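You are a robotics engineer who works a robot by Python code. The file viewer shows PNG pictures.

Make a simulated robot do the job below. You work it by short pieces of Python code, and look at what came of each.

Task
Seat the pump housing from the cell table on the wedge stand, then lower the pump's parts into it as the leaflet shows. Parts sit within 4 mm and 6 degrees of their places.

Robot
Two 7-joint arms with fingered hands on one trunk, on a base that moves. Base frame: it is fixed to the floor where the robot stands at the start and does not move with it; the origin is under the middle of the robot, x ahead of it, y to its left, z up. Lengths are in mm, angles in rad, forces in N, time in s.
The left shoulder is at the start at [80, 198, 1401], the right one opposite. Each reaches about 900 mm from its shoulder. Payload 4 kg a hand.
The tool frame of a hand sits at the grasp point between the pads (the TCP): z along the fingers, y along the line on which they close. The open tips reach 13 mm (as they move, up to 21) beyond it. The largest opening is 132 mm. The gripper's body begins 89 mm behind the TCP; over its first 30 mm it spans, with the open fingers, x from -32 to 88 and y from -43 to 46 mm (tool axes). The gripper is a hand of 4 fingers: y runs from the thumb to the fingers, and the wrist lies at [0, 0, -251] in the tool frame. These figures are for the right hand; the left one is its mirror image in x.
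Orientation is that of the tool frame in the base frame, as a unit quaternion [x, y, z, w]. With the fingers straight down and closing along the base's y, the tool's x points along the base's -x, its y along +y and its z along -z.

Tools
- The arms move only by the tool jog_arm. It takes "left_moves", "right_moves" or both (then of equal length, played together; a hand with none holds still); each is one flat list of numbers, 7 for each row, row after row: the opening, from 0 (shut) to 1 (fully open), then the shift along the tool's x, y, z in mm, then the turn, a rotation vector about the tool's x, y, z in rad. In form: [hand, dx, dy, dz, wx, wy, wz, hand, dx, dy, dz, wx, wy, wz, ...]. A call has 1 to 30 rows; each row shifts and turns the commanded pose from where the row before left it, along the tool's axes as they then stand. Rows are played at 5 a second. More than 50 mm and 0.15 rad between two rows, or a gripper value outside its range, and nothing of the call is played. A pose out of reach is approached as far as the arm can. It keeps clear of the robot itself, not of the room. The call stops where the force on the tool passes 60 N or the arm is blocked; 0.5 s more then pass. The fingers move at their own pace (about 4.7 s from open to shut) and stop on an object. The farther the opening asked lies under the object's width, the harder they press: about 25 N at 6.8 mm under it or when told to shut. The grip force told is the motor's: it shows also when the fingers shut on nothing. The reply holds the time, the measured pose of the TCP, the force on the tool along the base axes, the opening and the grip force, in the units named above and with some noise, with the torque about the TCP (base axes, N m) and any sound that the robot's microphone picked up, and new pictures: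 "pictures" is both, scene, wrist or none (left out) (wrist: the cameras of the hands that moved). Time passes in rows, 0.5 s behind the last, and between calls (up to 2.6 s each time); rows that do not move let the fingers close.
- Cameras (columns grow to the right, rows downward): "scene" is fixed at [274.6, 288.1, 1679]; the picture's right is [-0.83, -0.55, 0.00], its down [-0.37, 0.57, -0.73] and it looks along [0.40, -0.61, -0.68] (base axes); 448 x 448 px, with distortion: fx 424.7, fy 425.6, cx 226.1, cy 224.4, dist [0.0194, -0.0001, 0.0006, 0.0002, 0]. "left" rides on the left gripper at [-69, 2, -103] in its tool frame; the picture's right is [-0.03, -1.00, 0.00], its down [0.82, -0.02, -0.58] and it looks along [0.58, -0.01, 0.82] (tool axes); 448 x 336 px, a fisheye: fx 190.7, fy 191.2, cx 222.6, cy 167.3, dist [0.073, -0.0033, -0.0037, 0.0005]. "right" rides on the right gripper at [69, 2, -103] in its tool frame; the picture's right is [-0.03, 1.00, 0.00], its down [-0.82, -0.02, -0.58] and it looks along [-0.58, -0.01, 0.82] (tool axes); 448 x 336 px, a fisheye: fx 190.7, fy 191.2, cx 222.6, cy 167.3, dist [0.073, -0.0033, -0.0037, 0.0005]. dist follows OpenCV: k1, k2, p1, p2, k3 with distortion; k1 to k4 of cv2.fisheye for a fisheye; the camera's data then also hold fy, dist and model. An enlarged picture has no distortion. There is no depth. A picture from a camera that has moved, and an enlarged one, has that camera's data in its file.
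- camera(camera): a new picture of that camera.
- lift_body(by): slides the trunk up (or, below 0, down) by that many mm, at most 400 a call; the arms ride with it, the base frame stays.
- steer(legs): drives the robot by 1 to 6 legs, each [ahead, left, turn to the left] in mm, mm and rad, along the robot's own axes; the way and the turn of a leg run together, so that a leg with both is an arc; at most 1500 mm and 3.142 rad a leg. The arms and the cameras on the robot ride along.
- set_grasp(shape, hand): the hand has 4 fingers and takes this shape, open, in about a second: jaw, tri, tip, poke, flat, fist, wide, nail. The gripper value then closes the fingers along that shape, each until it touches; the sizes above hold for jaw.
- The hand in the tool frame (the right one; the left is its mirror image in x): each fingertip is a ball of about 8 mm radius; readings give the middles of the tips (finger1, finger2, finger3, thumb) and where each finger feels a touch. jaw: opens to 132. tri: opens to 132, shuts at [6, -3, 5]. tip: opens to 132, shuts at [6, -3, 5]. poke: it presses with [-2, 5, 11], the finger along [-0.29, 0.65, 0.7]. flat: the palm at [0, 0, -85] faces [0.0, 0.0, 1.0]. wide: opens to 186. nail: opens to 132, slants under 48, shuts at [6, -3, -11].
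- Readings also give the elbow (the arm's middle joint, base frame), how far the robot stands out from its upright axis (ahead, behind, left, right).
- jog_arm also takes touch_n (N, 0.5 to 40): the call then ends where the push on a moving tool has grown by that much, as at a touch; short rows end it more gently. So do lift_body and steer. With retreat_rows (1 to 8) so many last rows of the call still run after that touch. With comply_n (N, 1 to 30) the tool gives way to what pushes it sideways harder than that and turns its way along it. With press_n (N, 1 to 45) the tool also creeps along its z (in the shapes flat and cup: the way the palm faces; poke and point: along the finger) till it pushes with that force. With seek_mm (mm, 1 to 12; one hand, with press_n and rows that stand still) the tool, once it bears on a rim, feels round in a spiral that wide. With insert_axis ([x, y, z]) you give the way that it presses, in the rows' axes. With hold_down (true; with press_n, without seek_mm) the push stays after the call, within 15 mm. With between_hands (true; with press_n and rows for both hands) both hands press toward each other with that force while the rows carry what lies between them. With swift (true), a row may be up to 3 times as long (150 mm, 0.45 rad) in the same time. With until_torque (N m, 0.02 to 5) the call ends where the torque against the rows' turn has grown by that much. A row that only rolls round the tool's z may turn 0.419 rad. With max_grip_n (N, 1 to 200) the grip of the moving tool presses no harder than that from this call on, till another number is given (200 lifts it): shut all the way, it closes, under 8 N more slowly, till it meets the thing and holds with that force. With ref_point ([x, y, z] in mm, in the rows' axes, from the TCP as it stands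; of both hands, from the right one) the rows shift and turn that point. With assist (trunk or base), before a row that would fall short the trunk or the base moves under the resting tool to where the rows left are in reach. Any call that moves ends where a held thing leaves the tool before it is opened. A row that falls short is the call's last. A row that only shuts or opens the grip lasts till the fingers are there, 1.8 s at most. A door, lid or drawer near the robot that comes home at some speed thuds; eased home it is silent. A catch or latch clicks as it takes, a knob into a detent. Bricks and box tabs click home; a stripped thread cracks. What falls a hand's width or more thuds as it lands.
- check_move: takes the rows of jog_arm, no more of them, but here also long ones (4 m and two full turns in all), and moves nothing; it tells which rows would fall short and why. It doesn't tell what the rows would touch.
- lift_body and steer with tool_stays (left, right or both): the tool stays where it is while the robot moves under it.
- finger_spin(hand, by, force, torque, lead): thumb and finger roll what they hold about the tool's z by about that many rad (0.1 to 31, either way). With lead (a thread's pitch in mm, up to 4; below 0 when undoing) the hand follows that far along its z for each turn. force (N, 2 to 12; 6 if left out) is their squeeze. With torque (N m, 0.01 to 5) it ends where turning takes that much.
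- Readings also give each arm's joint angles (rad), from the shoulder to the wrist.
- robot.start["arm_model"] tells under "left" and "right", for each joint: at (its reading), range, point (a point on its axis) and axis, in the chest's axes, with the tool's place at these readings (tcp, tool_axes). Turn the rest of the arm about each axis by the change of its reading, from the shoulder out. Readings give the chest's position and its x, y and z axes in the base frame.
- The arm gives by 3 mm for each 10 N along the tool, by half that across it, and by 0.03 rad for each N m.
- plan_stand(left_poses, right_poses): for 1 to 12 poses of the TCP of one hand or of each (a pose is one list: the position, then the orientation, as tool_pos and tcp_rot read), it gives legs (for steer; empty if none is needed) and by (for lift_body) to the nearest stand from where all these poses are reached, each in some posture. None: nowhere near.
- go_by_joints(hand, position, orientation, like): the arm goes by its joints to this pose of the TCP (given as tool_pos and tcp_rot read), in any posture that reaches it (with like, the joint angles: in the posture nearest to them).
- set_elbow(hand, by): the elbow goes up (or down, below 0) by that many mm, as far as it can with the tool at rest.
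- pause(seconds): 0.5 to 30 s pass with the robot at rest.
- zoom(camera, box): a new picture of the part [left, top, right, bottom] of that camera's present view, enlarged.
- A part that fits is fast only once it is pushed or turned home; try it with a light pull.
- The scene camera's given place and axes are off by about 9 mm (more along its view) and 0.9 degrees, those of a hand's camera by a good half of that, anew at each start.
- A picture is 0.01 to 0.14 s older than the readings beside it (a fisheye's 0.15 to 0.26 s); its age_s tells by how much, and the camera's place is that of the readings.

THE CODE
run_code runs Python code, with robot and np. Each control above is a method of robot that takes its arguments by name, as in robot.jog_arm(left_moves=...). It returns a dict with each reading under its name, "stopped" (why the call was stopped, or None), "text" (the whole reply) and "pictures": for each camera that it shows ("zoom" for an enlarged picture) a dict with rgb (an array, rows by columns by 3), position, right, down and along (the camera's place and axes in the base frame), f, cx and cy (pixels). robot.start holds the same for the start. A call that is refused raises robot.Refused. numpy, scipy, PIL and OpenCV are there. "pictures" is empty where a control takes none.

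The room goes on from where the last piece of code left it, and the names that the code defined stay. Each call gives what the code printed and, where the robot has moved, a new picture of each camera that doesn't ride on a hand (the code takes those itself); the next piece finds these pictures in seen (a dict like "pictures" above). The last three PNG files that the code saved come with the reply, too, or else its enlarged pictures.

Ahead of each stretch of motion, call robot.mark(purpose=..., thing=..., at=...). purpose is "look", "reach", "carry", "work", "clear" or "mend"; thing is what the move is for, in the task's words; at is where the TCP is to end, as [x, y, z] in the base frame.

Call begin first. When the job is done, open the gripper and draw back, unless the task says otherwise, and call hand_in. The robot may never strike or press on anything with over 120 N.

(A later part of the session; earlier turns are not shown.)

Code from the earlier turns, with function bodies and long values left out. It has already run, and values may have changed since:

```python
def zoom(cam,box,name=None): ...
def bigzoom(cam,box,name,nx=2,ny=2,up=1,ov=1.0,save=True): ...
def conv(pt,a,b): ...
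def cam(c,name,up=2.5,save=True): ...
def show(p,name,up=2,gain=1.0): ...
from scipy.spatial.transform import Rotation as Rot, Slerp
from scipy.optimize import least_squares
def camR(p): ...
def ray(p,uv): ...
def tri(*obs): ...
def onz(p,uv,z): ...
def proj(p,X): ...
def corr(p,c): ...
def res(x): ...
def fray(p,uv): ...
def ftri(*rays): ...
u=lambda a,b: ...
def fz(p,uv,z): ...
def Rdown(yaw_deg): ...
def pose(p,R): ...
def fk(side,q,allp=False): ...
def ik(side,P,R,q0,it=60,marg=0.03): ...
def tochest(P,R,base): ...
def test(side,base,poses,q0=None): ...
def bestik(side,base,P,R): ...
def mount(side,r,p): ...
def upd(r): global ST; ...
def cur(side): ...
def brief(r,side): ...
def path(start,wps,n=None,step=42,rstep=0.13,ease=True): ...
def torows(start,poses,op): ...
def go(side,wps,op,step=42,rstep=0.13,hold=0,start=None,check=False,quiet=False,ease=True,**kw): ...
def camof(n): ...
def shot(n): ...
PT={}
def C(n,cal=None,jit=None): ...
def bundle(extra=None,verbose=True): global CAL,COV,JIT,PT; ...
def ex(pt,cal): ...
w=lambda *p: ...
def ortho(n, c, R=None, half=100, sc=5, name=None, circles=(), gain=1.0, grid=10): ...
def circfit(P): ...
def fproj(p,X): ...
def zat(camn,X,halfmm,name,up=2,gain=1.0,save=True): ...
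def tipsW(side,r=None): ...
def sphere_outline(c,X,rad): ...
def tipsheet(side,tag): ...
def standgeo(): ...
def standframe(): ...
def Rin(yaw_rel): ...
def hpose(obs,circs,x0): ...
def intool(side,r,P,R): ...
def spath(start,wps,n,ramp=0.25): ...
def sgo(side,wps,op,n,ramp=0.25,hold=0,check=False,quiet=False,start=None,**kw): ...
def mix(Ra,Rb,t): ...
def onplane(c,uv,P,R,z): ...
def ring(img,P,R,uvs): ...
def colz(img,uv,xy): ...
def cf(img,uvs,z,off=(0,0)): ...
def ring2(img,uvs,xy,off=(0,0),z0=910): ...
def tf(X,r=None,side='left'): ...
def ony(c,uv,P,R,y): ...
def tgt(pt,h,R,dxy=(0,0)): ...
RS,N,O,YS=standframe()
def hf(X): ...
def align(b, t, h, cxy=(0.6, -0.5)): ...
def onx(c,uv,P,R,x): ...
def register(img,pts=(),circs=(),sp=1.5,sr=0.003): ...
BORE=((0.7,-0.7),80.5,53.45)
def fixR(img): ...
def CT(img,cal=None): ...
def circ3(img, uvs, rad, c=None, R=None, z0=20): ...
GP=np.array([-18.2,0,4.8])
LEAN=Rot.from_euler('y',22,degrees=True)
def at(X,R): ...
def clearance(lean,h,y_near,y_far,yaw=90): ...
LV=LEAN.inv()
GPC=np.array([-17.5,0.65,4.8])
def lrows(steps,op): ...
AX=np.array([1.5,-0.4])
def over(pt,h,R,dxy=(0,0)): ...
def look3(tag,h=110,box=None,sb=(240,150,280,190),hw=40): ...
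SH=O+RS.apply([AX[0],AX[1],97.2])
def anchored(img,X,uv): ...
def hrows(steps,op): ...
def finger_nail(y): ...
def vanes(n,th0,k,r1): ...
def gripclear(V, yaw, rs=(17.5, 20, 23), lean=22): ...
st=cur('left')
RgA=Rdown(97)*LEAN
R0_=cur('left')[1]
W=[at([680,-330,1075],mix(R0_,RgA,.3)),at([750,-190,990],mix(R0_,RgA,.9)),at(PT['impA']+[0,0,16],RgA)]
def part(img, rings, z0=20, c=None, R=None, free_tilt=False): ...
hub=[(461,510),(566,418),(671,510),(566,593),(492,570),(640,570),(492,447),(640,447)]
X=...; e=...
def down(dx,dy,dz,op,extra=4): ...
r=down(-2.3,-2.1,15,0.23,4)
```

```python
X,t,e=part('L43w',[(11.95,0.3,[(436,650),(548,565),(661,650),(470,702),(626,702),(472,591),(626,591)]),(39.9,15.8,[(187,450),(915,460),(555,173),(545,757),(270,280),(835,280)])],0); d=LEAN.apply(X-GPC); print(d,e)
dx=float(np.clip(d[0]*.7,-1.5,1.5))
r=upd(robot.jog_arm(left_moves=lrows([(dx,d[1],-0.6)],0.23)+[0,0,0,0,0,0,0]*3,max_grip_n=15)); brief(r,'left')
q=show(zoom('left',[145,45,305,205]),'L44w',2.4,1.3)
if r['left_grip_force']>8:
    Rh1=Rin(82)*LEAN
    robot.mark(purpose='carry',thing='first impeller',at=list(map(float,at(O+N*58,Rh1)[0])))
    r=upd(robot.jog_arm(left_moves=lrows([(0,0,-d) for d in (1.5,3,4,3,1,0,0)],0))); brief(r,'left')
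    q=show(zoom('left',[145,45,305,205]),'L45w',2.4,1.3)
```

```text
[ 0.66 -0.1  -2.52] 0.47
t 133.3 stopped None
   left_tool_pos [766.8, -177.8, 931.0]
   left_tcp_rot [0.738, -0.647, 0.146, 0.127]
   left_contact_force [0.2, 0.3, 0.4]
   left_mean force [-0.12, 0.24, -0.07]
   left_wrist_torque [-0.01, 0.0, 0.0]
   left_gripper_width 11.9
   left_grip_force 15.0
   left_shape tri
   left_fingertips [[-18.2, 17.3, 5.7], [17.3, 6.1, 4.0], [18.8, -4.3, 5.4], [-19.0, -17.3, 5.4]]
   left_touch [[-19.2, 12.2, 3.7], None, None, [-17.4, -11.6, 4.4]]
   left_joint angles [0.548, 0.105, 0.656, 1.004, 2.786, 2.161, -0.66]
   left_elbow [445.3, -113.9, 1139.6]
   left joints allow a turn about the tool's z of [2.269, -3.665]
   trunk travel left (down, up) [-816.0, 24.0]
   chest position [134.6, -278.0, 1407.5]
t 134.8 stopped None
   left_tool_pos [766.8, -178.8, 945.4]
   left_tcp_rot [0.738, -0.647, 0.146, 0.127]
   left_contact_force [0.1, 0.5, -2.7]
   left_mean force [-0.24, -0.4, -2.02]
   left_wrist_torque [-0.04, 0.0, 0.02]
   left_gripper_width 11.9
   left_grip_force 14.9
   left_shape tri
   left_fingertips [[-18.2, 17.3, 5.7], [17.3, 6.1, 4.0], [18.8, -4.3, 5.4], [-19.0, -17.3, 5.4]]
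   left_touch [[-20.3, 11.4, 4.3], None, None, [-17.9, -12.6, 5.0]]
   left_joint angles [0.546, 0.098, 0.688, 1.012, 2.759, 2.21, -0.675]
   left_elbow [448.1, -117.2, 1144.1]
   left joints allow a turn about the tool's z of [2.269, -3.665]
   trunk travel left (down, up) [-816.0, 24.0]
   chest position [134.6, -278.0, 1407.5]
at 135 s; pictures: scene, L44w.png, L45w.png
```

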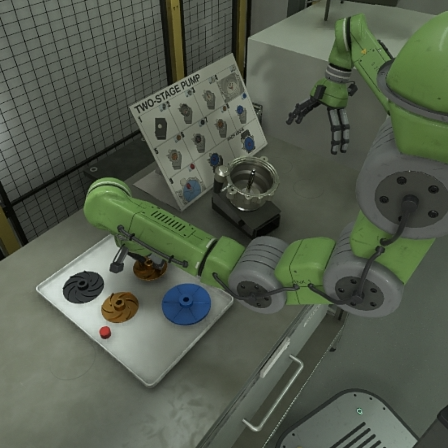

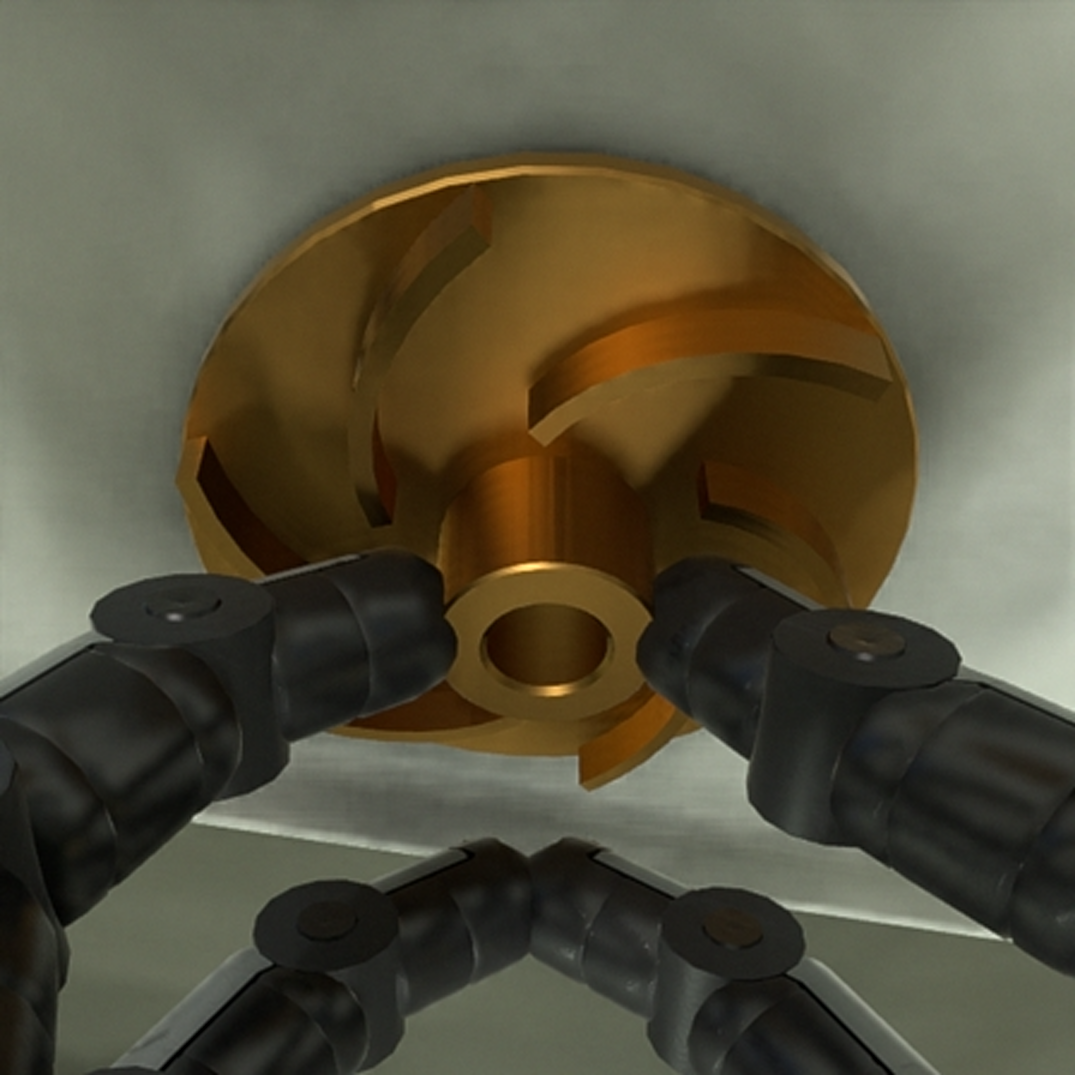

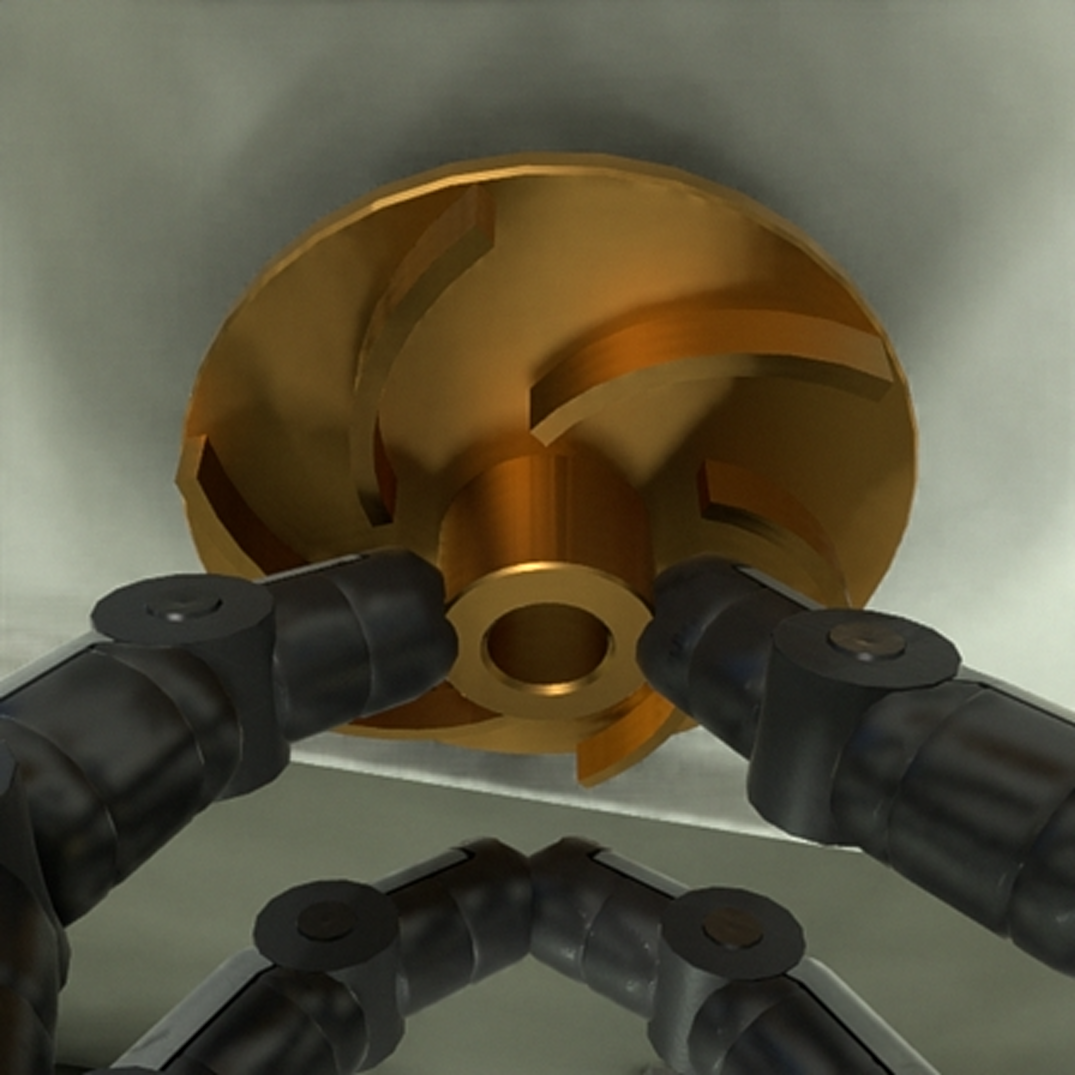

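```python
HT=GP+LV.apply([0.3,0,-2.3]); Rh1=Rin(84.5)*LEAN; R0_=cur('left')[1]; KO=(1.0,2.8)
W=[([752,-200,1010],mix(R0_,Rh1,.1)),([690,-310,1095],mix(R0_,Rh1,.6)),over(HT,144,Rh1,(3,55)),over(HT,138,Rh1,KO)]
r=sgo('left',W,0,17,hold=2)
def look3(tag,h=110,box=None,sb=(228,140,284,196),hw=55):
    q=show(zoom('left',box or [135,25,315,205]),f'L{tag}w',2.4,1.3)
    q=show(zoom('scene',list(sb)),f'S{tag}w',2,1.5)
    q=zat('right',O+N*h,hw,f'R12_{tag}',2.4,1.2)
look3(46,105)
```

```text
t 139.3 stopped None
   left_tool_pos [637.1, -447.3, 1110.3]
   left_tcp_rot [-0.528, 0.822, -0.193, -0.086]
   left_contact_force [0.4, 0.3, -1.3]
   left_mean force [-0.14, 0.24, -1.78]
   left_wrist_torque [0.0, -0.04, -0.02]
   left_gripper_width 11.9
   left_grip_force 15.3
   left_shape tri
   left_fingertips [[-18.2, 17.3, 5.7], [17.3, 6.1, 4.0], [18.8, -4.3, 5.4], [-19.0, -17.3, 5.4]]
   left_touch [[-18.8, 10.5, 4.5], None, None, [-17.5, -12.7, 5.4]]
   left_joint angles [-0.131, -0.127, 1.073, 1.328, 2.449, 2.562, -0.714]
   left_elbow [403.0, -205.8, 1169.0]
   left joints allow a turn about the tool's z of [2.443, -3.84]
   trunk travel left (down, up) [-816.0, 24.0]
   chest position [135.5, -279.3, 1406.5]
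at 139 s; pictures: scene, L46w.png, S46w.png, R12_46.png
```

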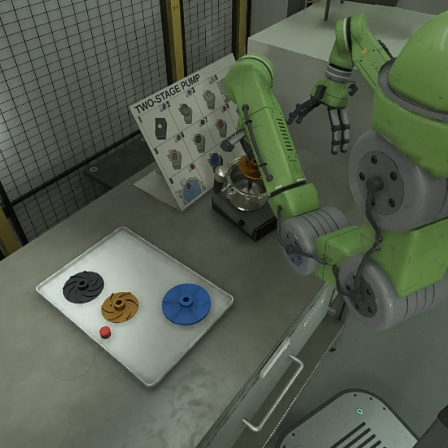

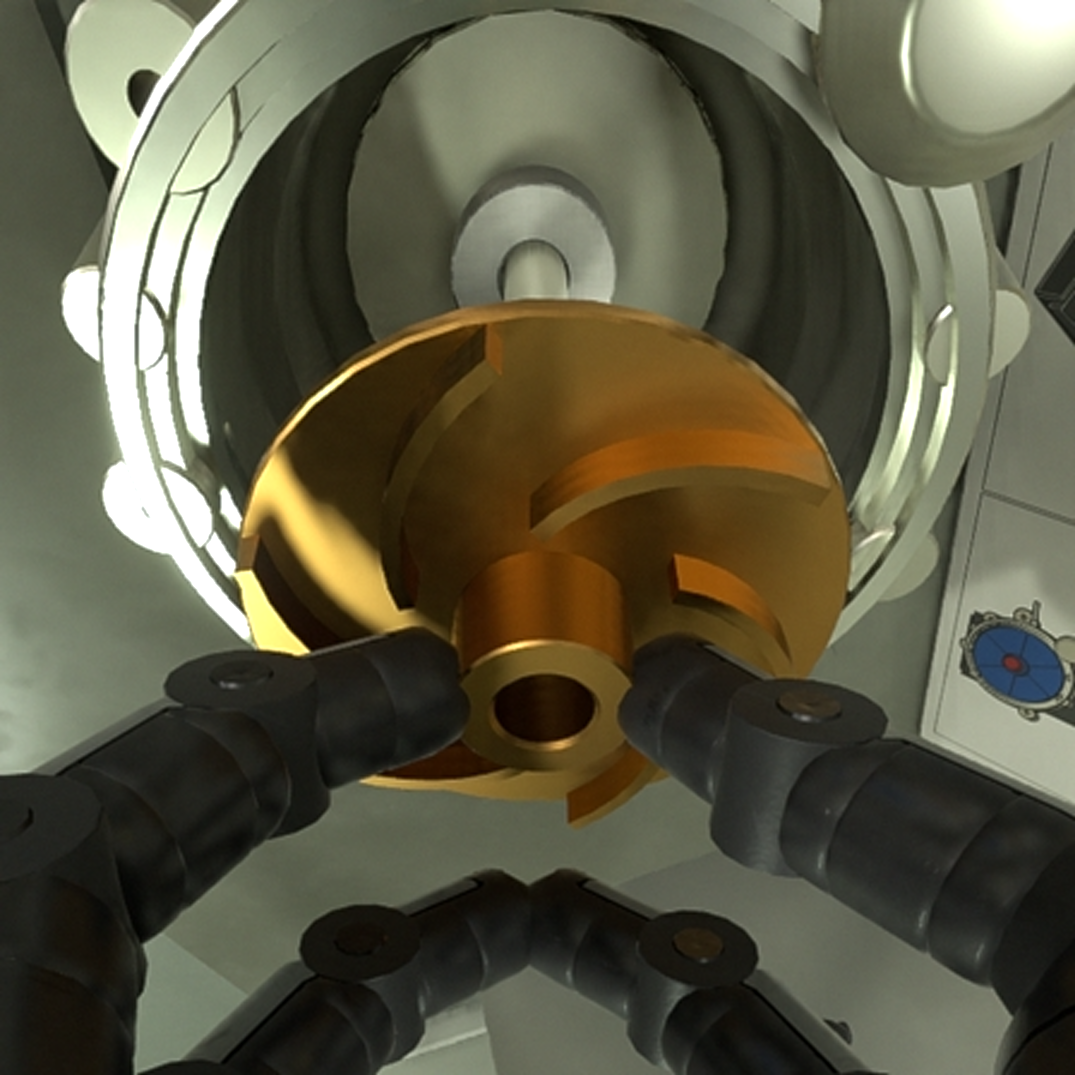

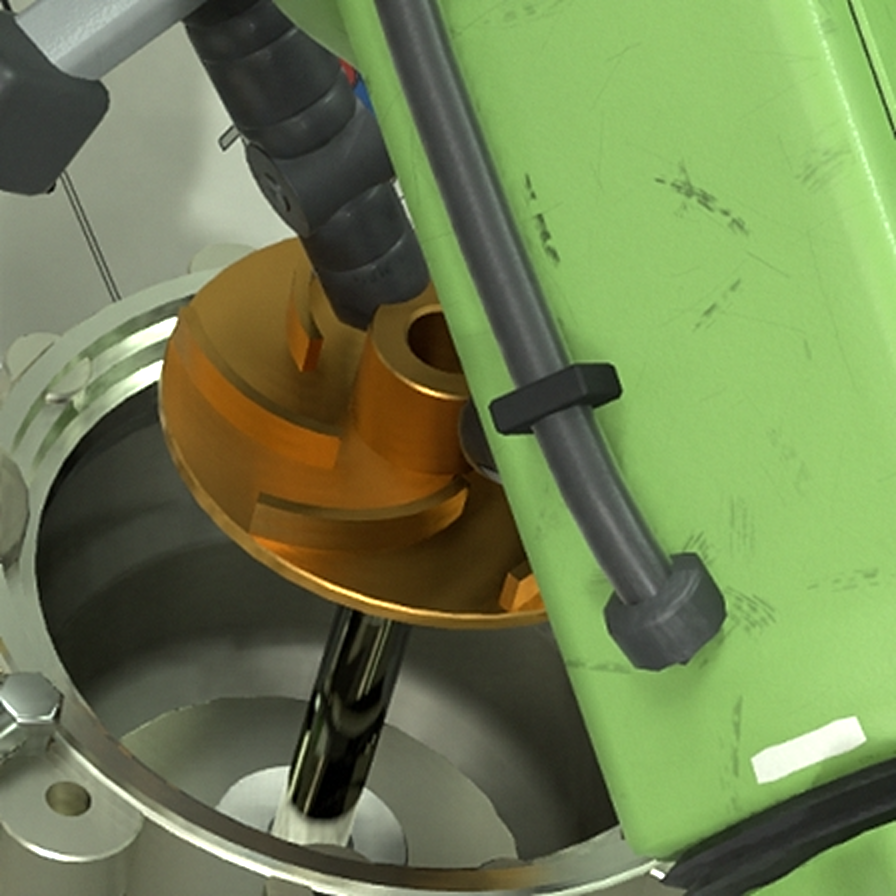

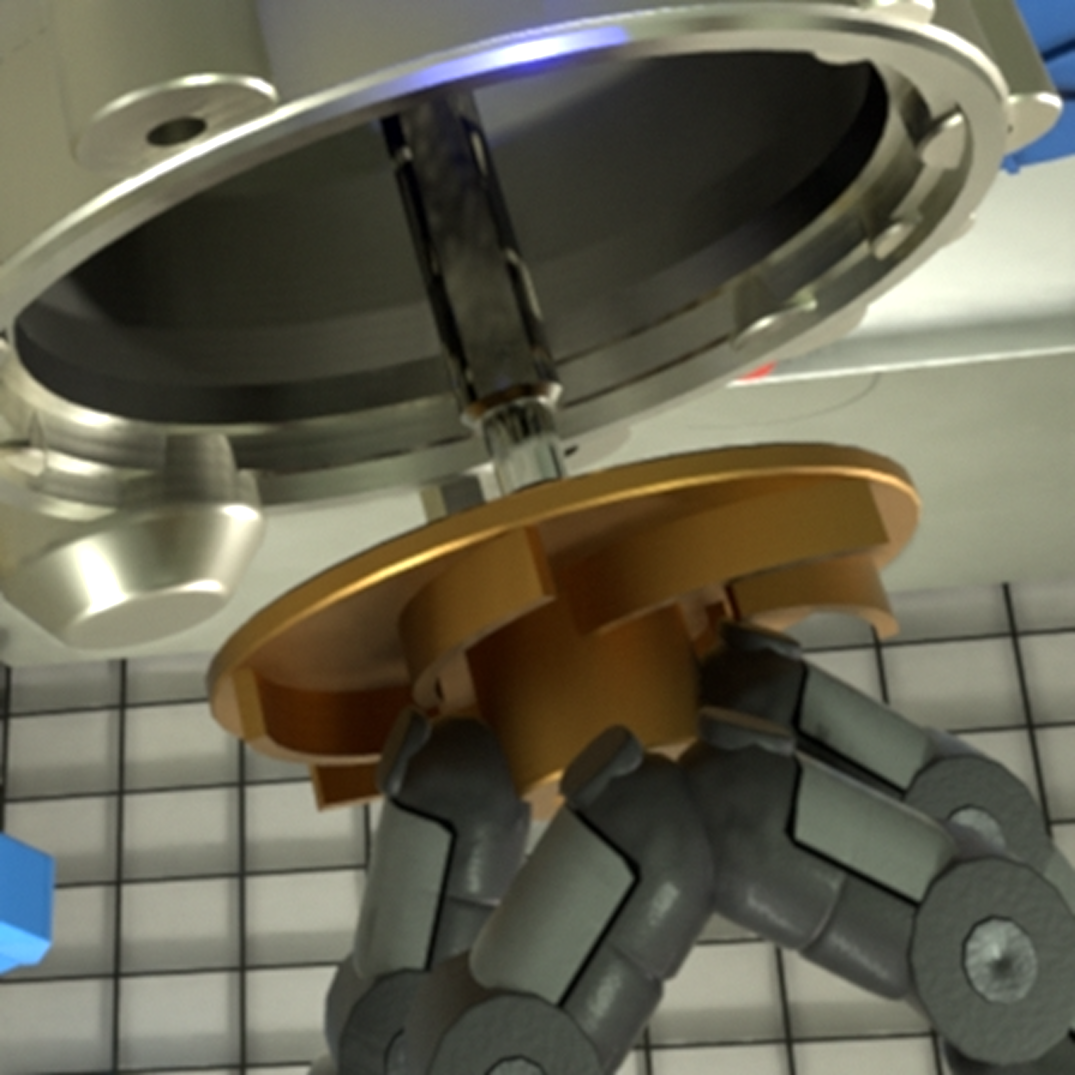

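```python
SOFF=anchored('S38w',SH,(296,492))['position']-C('S38w')['position']
def CS(img):
    c=C(img); c['position']=c['position']+SOFF; return c
def ringpx(c,Pc,Rc,rad,uv):
    t=np.radians(np.arange(0,360,1.0)); q=proj(c,Pc+Rc.apply(np.c_[rad*np.cos(t),rad*np.sin(t),0*t])); d=np.linalg.norm(q-uv,axis=1); i=d.argmin()
    tg=q[(i+1)%360]-q[i-1]; tg/=np.linalg.norm(tg); e=np.array(uv)-q[i]; return e[0]*tg[1]-e[1]*tg[0]
def fitpart(obs,h0,tilt_sd=0.02):
    def res(x):
        Rc=RS*Rot.from_rotvec([x[3],x[4],0]); Pc=O+RS.apply(x[:3])
        return [ringpx(c,Pc-Rc.apply([0,0,dz]),Rc,rad,uv)/2 for c,rad,dz,uvs in obs for uv in uvs]+list(x[3:]/tilt_sd)
    s=least_squares(res,[AX[0],AX[1],h0,0,0],x_scale=[1,1,1,.02,.02],diff_step=None); sd=np.sqrt(np.diag(np.linalg.inv(s.jac.T@s.jac)))
    print('top',s.x[:3],'tilt',s.x[3:]*57.3,'sd',sd[:3],'rms',np.sqrt(np.mean(s.fun**2)).round(2)*2); return s.x
cR=anchored('R12_46',SH,(512,406)); cS=CS('S46w')
oR=[(cR,39.9,18.8,[(300,594),(430,523),(560,478),(700,450),(800,443),(870,452)]),(cR,39.9,17.3,[(207,690),(921,510)]),(cR,39.7,16,[(350,590),(560,510),(800,476)])]
oS=[(cS,39.9,18.8,[(160,410),(200,512),(280,577),(380,617),(470,629),(540,625)]),(cS,39.9,16.2,[(200,290),(260,250),(295,239)]),(cS,11.9,0.3,[(425,390),(370,335),(465,398)])]
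oLf=lambda c:[(c,39.9,16.2,[(241,560),(852,570),(550,311),(530,799),(300,412),(790,412),(380,783),(680,770)]),(c,11.95,0.3,[(546,642),(546,770),(485,662),(607,662),(485,755),(607,755)])]
x=fitpart(oR+oS,137)
cL=register('L46w',[(O+RS.apply([AX[0],AX[1],24.3]),(534,272))],[(BORE,[(200,330),(892,340),(260,150),(330,83),(420,35),(700,45),(790,108),(860,215),(213,440),(875,460)])])
x=fitpart(oLf(cL),137); x=fitpart(oR+oS+oLf(cL),137)
print('kin',hf(cur('left')[0]+cur('left')[1].apply(HT)),(RS.inv()*cur('left')[1]*LV*Rdown(84.5).inv()).as_rotvec()*57.3)
```

```text
top [  1.51   1.53 135.4 ] tilt [0.16 0.96] sd [0.11 0.19 0.13] rms 3.22
L46w reg [-0.32  0.66 -0.53] [-0.39  0.1   0.19] 47.0
top [  0.91   1.12 139.01] tilt [-0.33  1.47] sd [0.16 0.19 0.24] rms 4.28
top [  1.08  -0.43 135.65] tilt [-0.81  0.94] sd [0.09 0.1  0.1 ] rms 7.88
kin [ -0.34   3.54 136.95] [-0.11 -0.02 -0.2 ]
at 139 s; pictures: none, as the robot has not moved
```

```python
def hmove(steps,op,pt,tilt=(0,0,0),ntilt=2,**kw):
    st=cur('left'); X=st[0]+st[1].apply(pt); ps=[]; acc=np.zeros(3)
    for i,s in enumerate(steps):
        acc=acc+RS.apply(s); R=Rot.from_rotvec(RS.apply(np.radians(tilt))*min(1,(i+1)/ntilt))*st[1]; ps.append((X+acc-R.apply(pt),R))
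    r=upd(robot.jog_arm(left_moves=torows(st,ps,op),**kw))
    print(r['stopped'],'| moved',RS.inv().apply(cur('left')[0]+cur('left')[1].apply(pt)-X),'now',hf(cur('left')[0]+cur('left')[1].apply(pt)),'F',RS.inv().apply(r.get('left_mean force',r['left_contact_force'])),'grip',r['left_grip_force'],r['left_gripper_width'],[ (k,r[k]) for k in r if 'sound' in k or 'hear' in k]); return r
dn=lambda *a:[(0,0,-x) for x in a]
r=hmove([(0.1,-1.2,-1.5),(0,-0.6,-2.5)]+dn(3,3,3,2.5,2,2,2,2,3,3,2,0,0),0,HT,tilt=(0,-0.8,0),touch_n=3)
look3(47,100)
```

```text
stopped in row 11 (left hand): the force on the tool changed by as much as was asked; the commanded pose now lies on the row's line, as far along as the tool got | moved [  2.69  -2.75 -20.69] now [  2.34   0.79 116.26] F [-1.46  0.68 -0.79] grip 15.2 11.8 []
at 142 s; pictures: scene, L47w.png, S47w.png, R12_47.png
```

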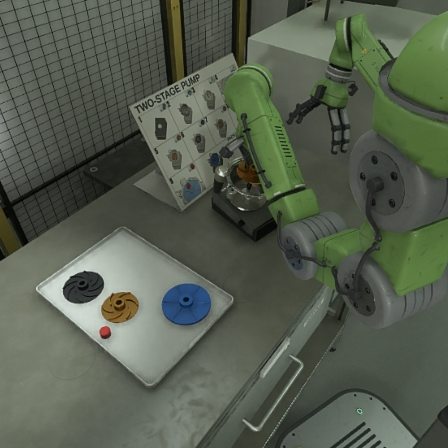

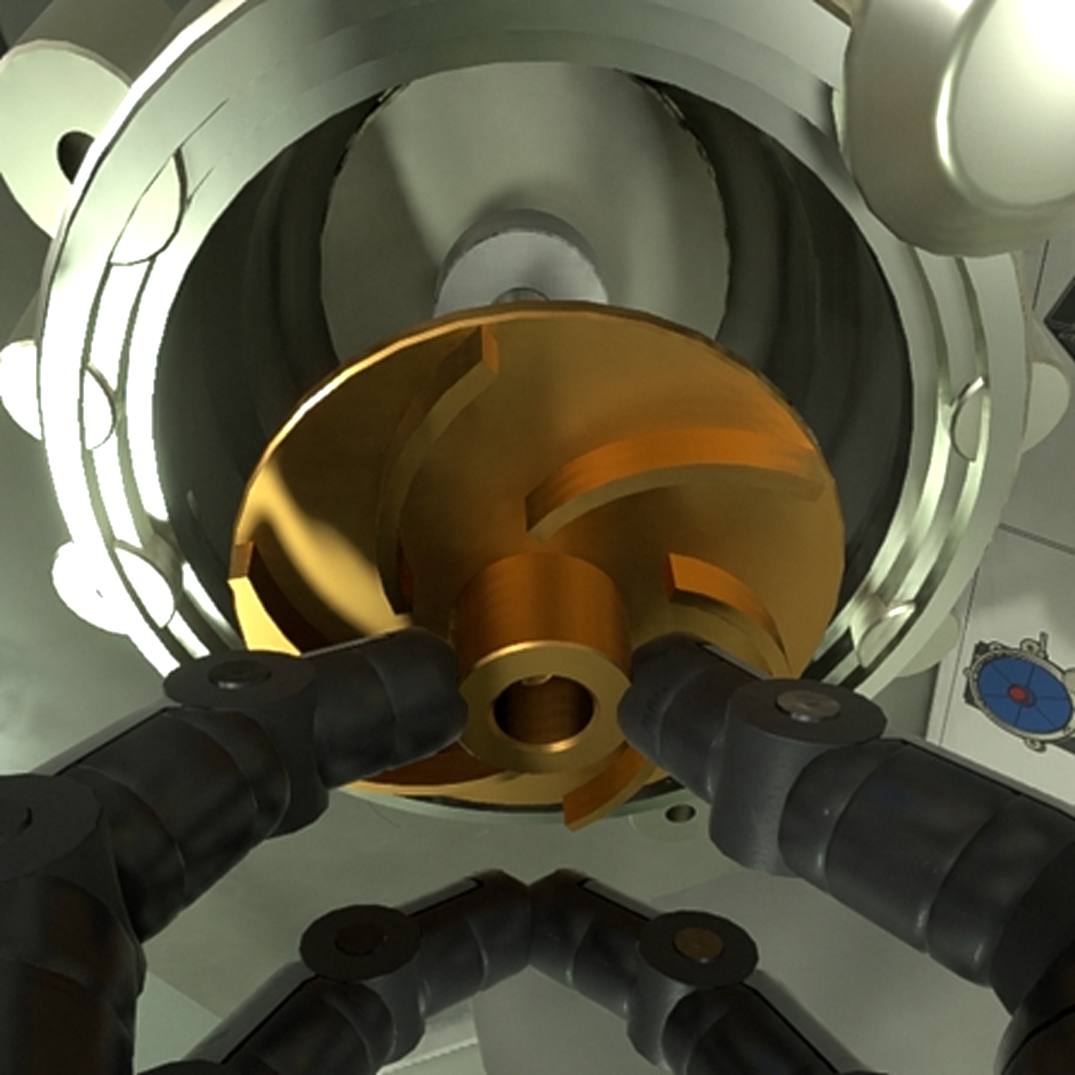

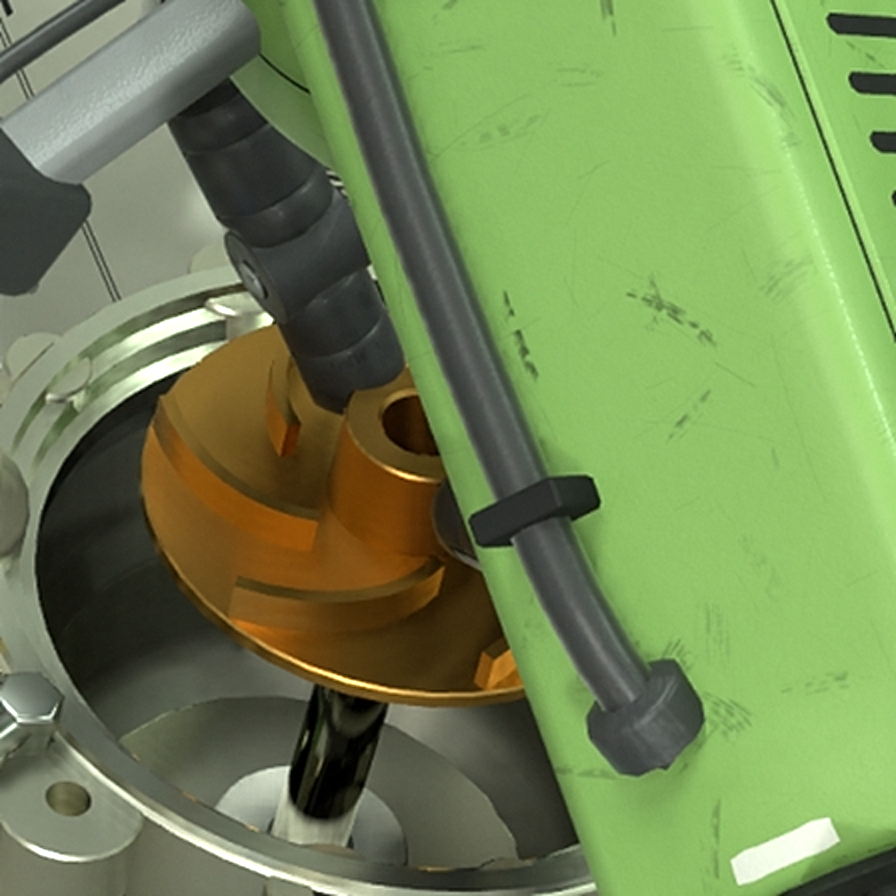

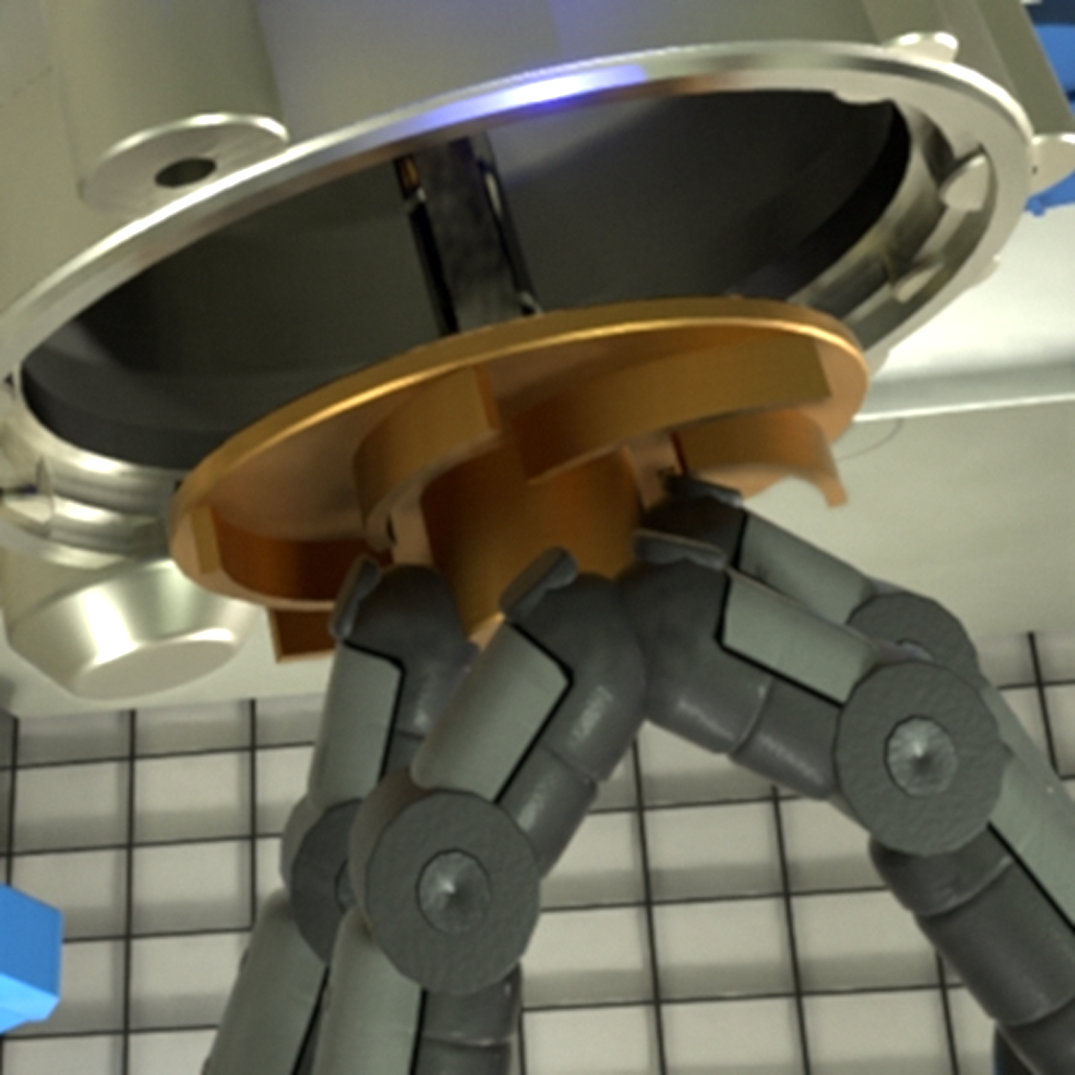

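```python
r=hmove([(-0.9,0.3,0),(-0.4,0.1,-0.8)]+dn(1.5,2,3,3,2,1,0,0),0,HT,touch_n=4)
look3(48,100)
```

```text
None | moved [ -0.84   0.81 -12.73] now [  1.5    1.6  103.53] F [-1.82  0.19 -1.27] grip 15.0 11.7 []
at 144 s; pictures: scene, L48w.png, S48w.png, R12_48.png
```

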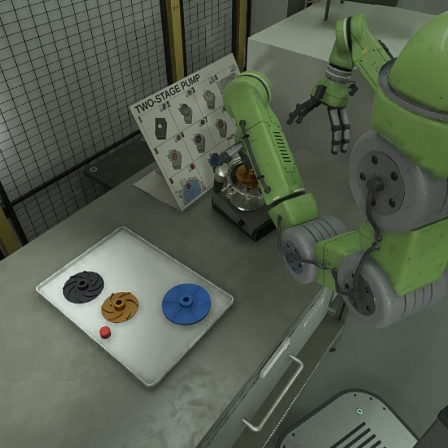

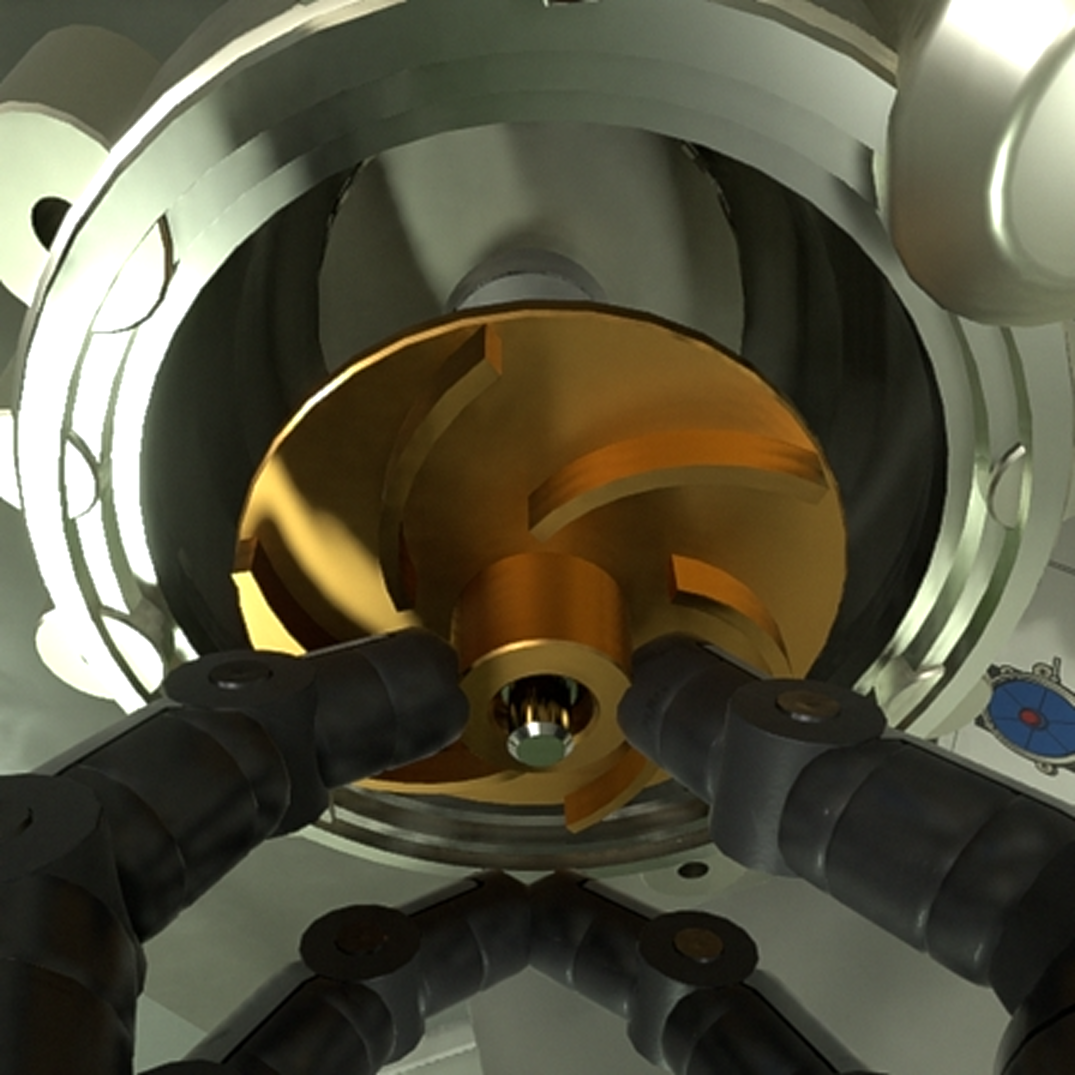

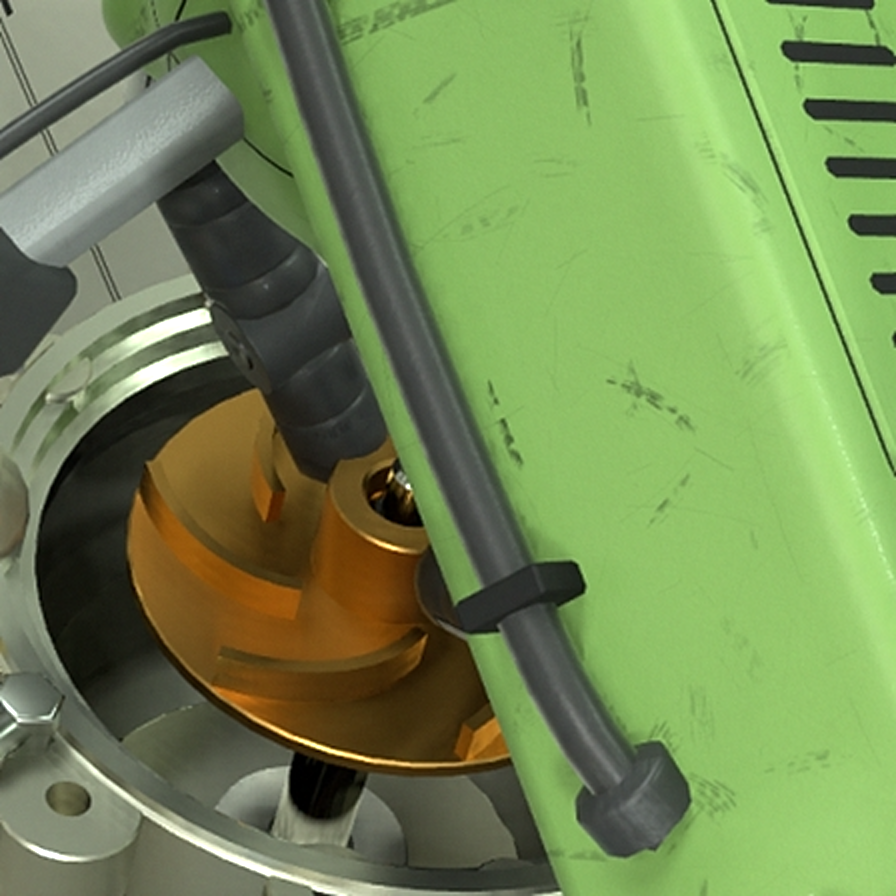

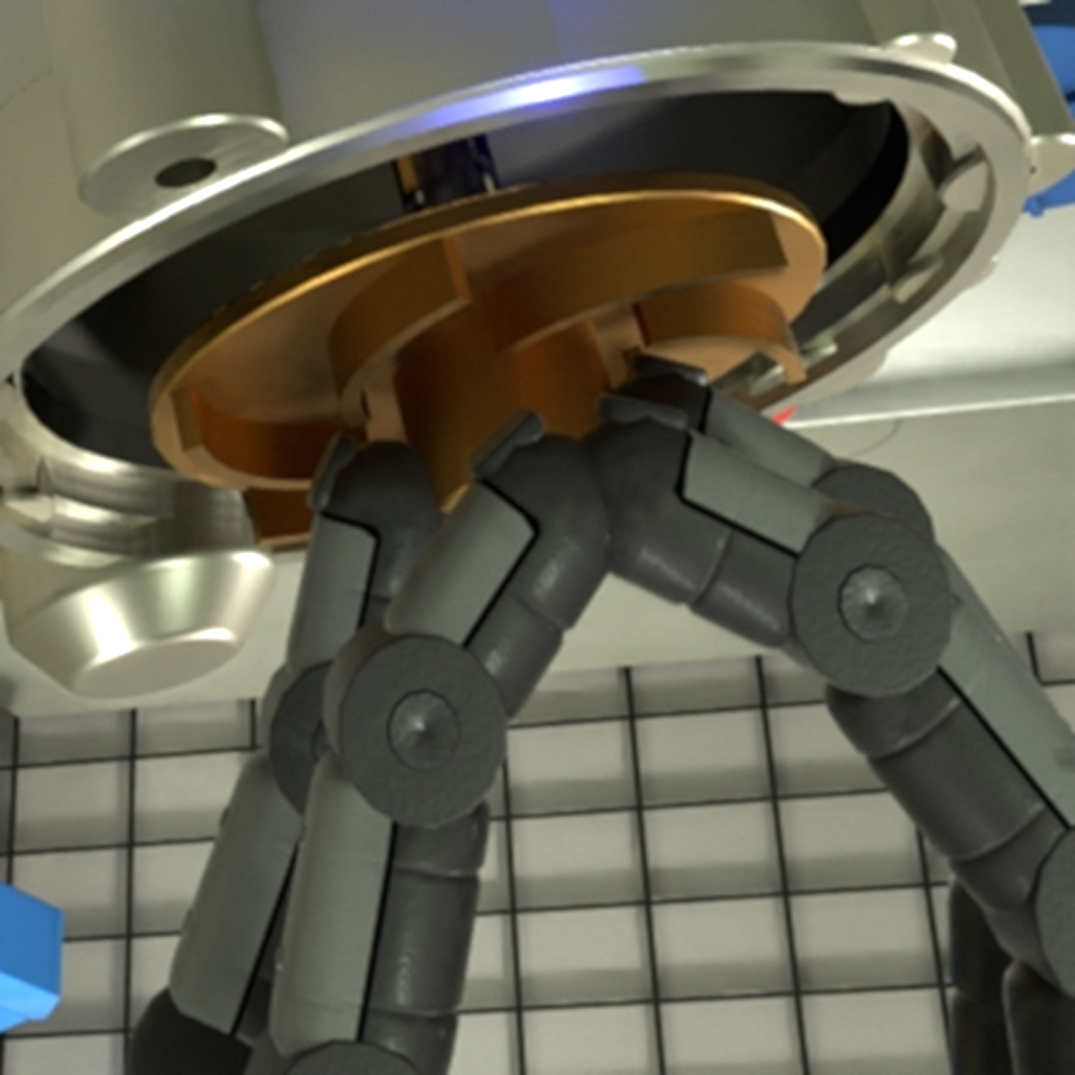

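```python
r=hmove([(-0.5,0,-2),(-0.4,0,-5),(-0.2,0,-6)]+dn(6,6,5,4,3,2,1,0,0),0,HT,touch_n=5)
look3(49,90,sb=(222,148,282,208),hw=75)
```

```text
None | moved [ -1.38   0.16 -38.66] now [ 0.12  1.77 64.87] F [-0.72  0.12 -2.01] grip 15.2 12.4 []
at 147 s; pictures: scene, L49w.png, S49w.png, R12_49.png
```

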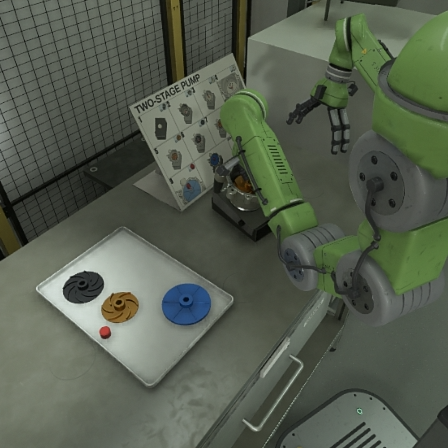

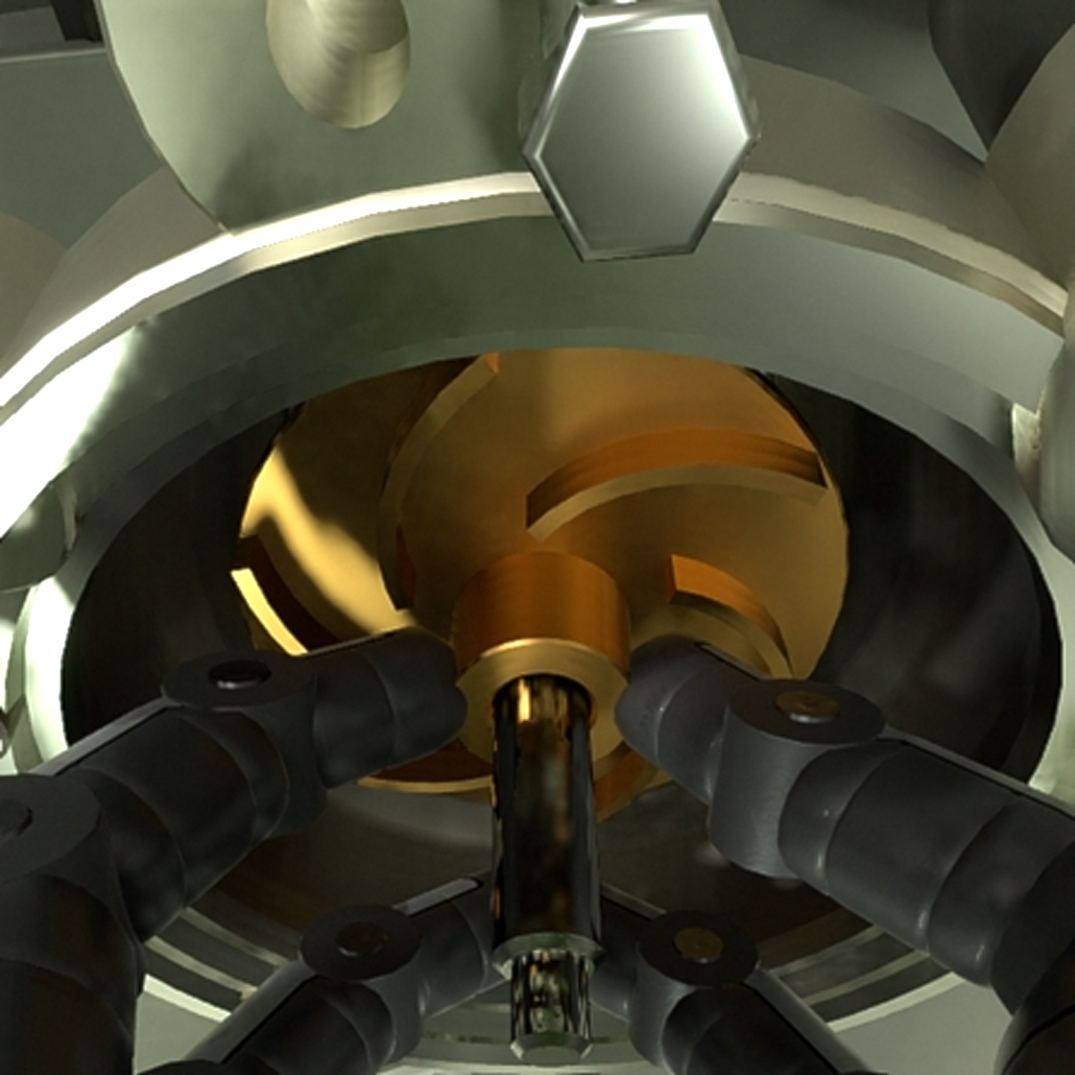

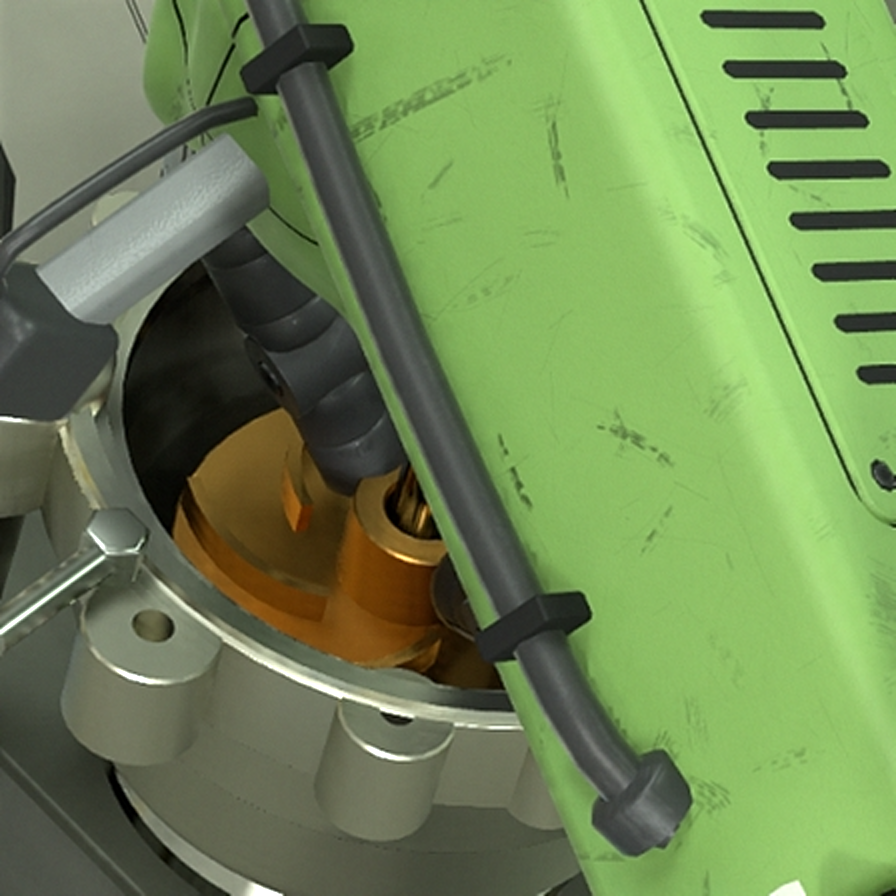

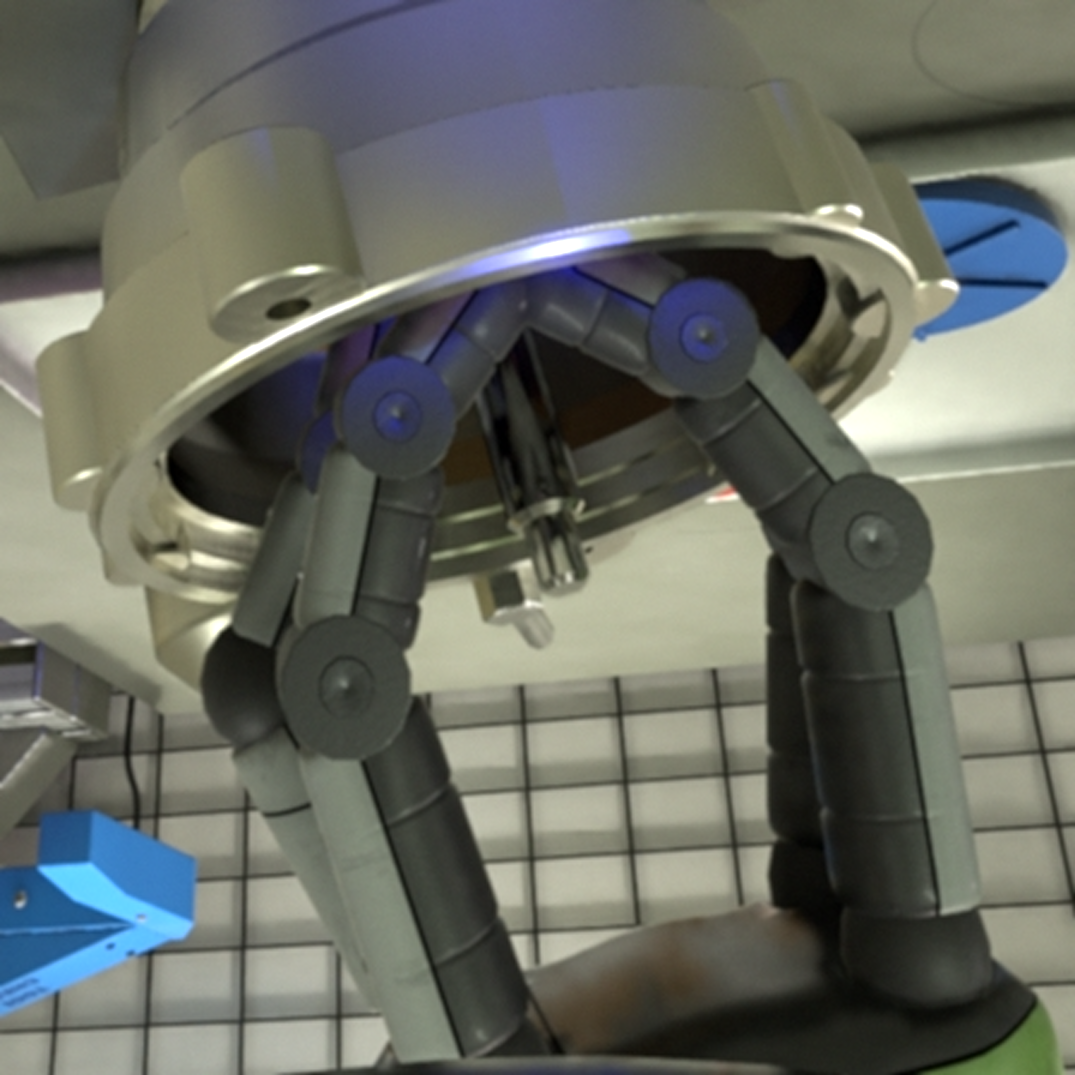

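```python
r=hmove(dn(2,1),0,HT,touch_n=4)
robot.mark(purpose='clear',thing='first impeller',at=list(map(float,cur('left')[0]+N*70)))
r=upd(robot.jog_arm(left_moves=hrows([(0,0,0)]*4,0.19))); brief(r,'left')
look3(50,90,sb=(222,148,282,208),hw=75)
```

```text
None | moved [ 0.41 -0.47 -4.  ] now [ 0.53  1.3  60.87] F [-1.27 -1.61 -1.55] grip 15.2 12.3 []
t 149.2 stopped None
   left_tool_pos [654.1, -454.9, 1035.9]
   left_tcp_rot [-0.527, 0.822, -0.198, -0.082]
   left_contact_force [0.1, 0.2, 0.4]
   left_mean force [-0.41, 0.26, -0.5]
   left_wrist_torque [-0.01, -0.02, 0.01]
   left_gripper_width 25.6
   left_grip_force 0.1
   left_shape tri
   left_fingertips [[-17.1, 20.2, 5.4], [18.6, 20.7, 5.0], [18.6, -20.7, 4.9], [-19.3, -19.6, 5.5]]
   left_joint angles [-0.124, -0.082, 0.826, 1.368, 2.653, 2.253, -0.557]
   left_elbow [393.2, -201.4, 1137.7]
   left joints allow a turn about the tool's z of [2.443, -3.665]
   trunk travel left (down, up) [-816.0, 24.0]
   chest position [135.8, -279.3, 1406.9]
at 149 s; pictures: scene, L50w.png, S50w.png, R12_50.png
```

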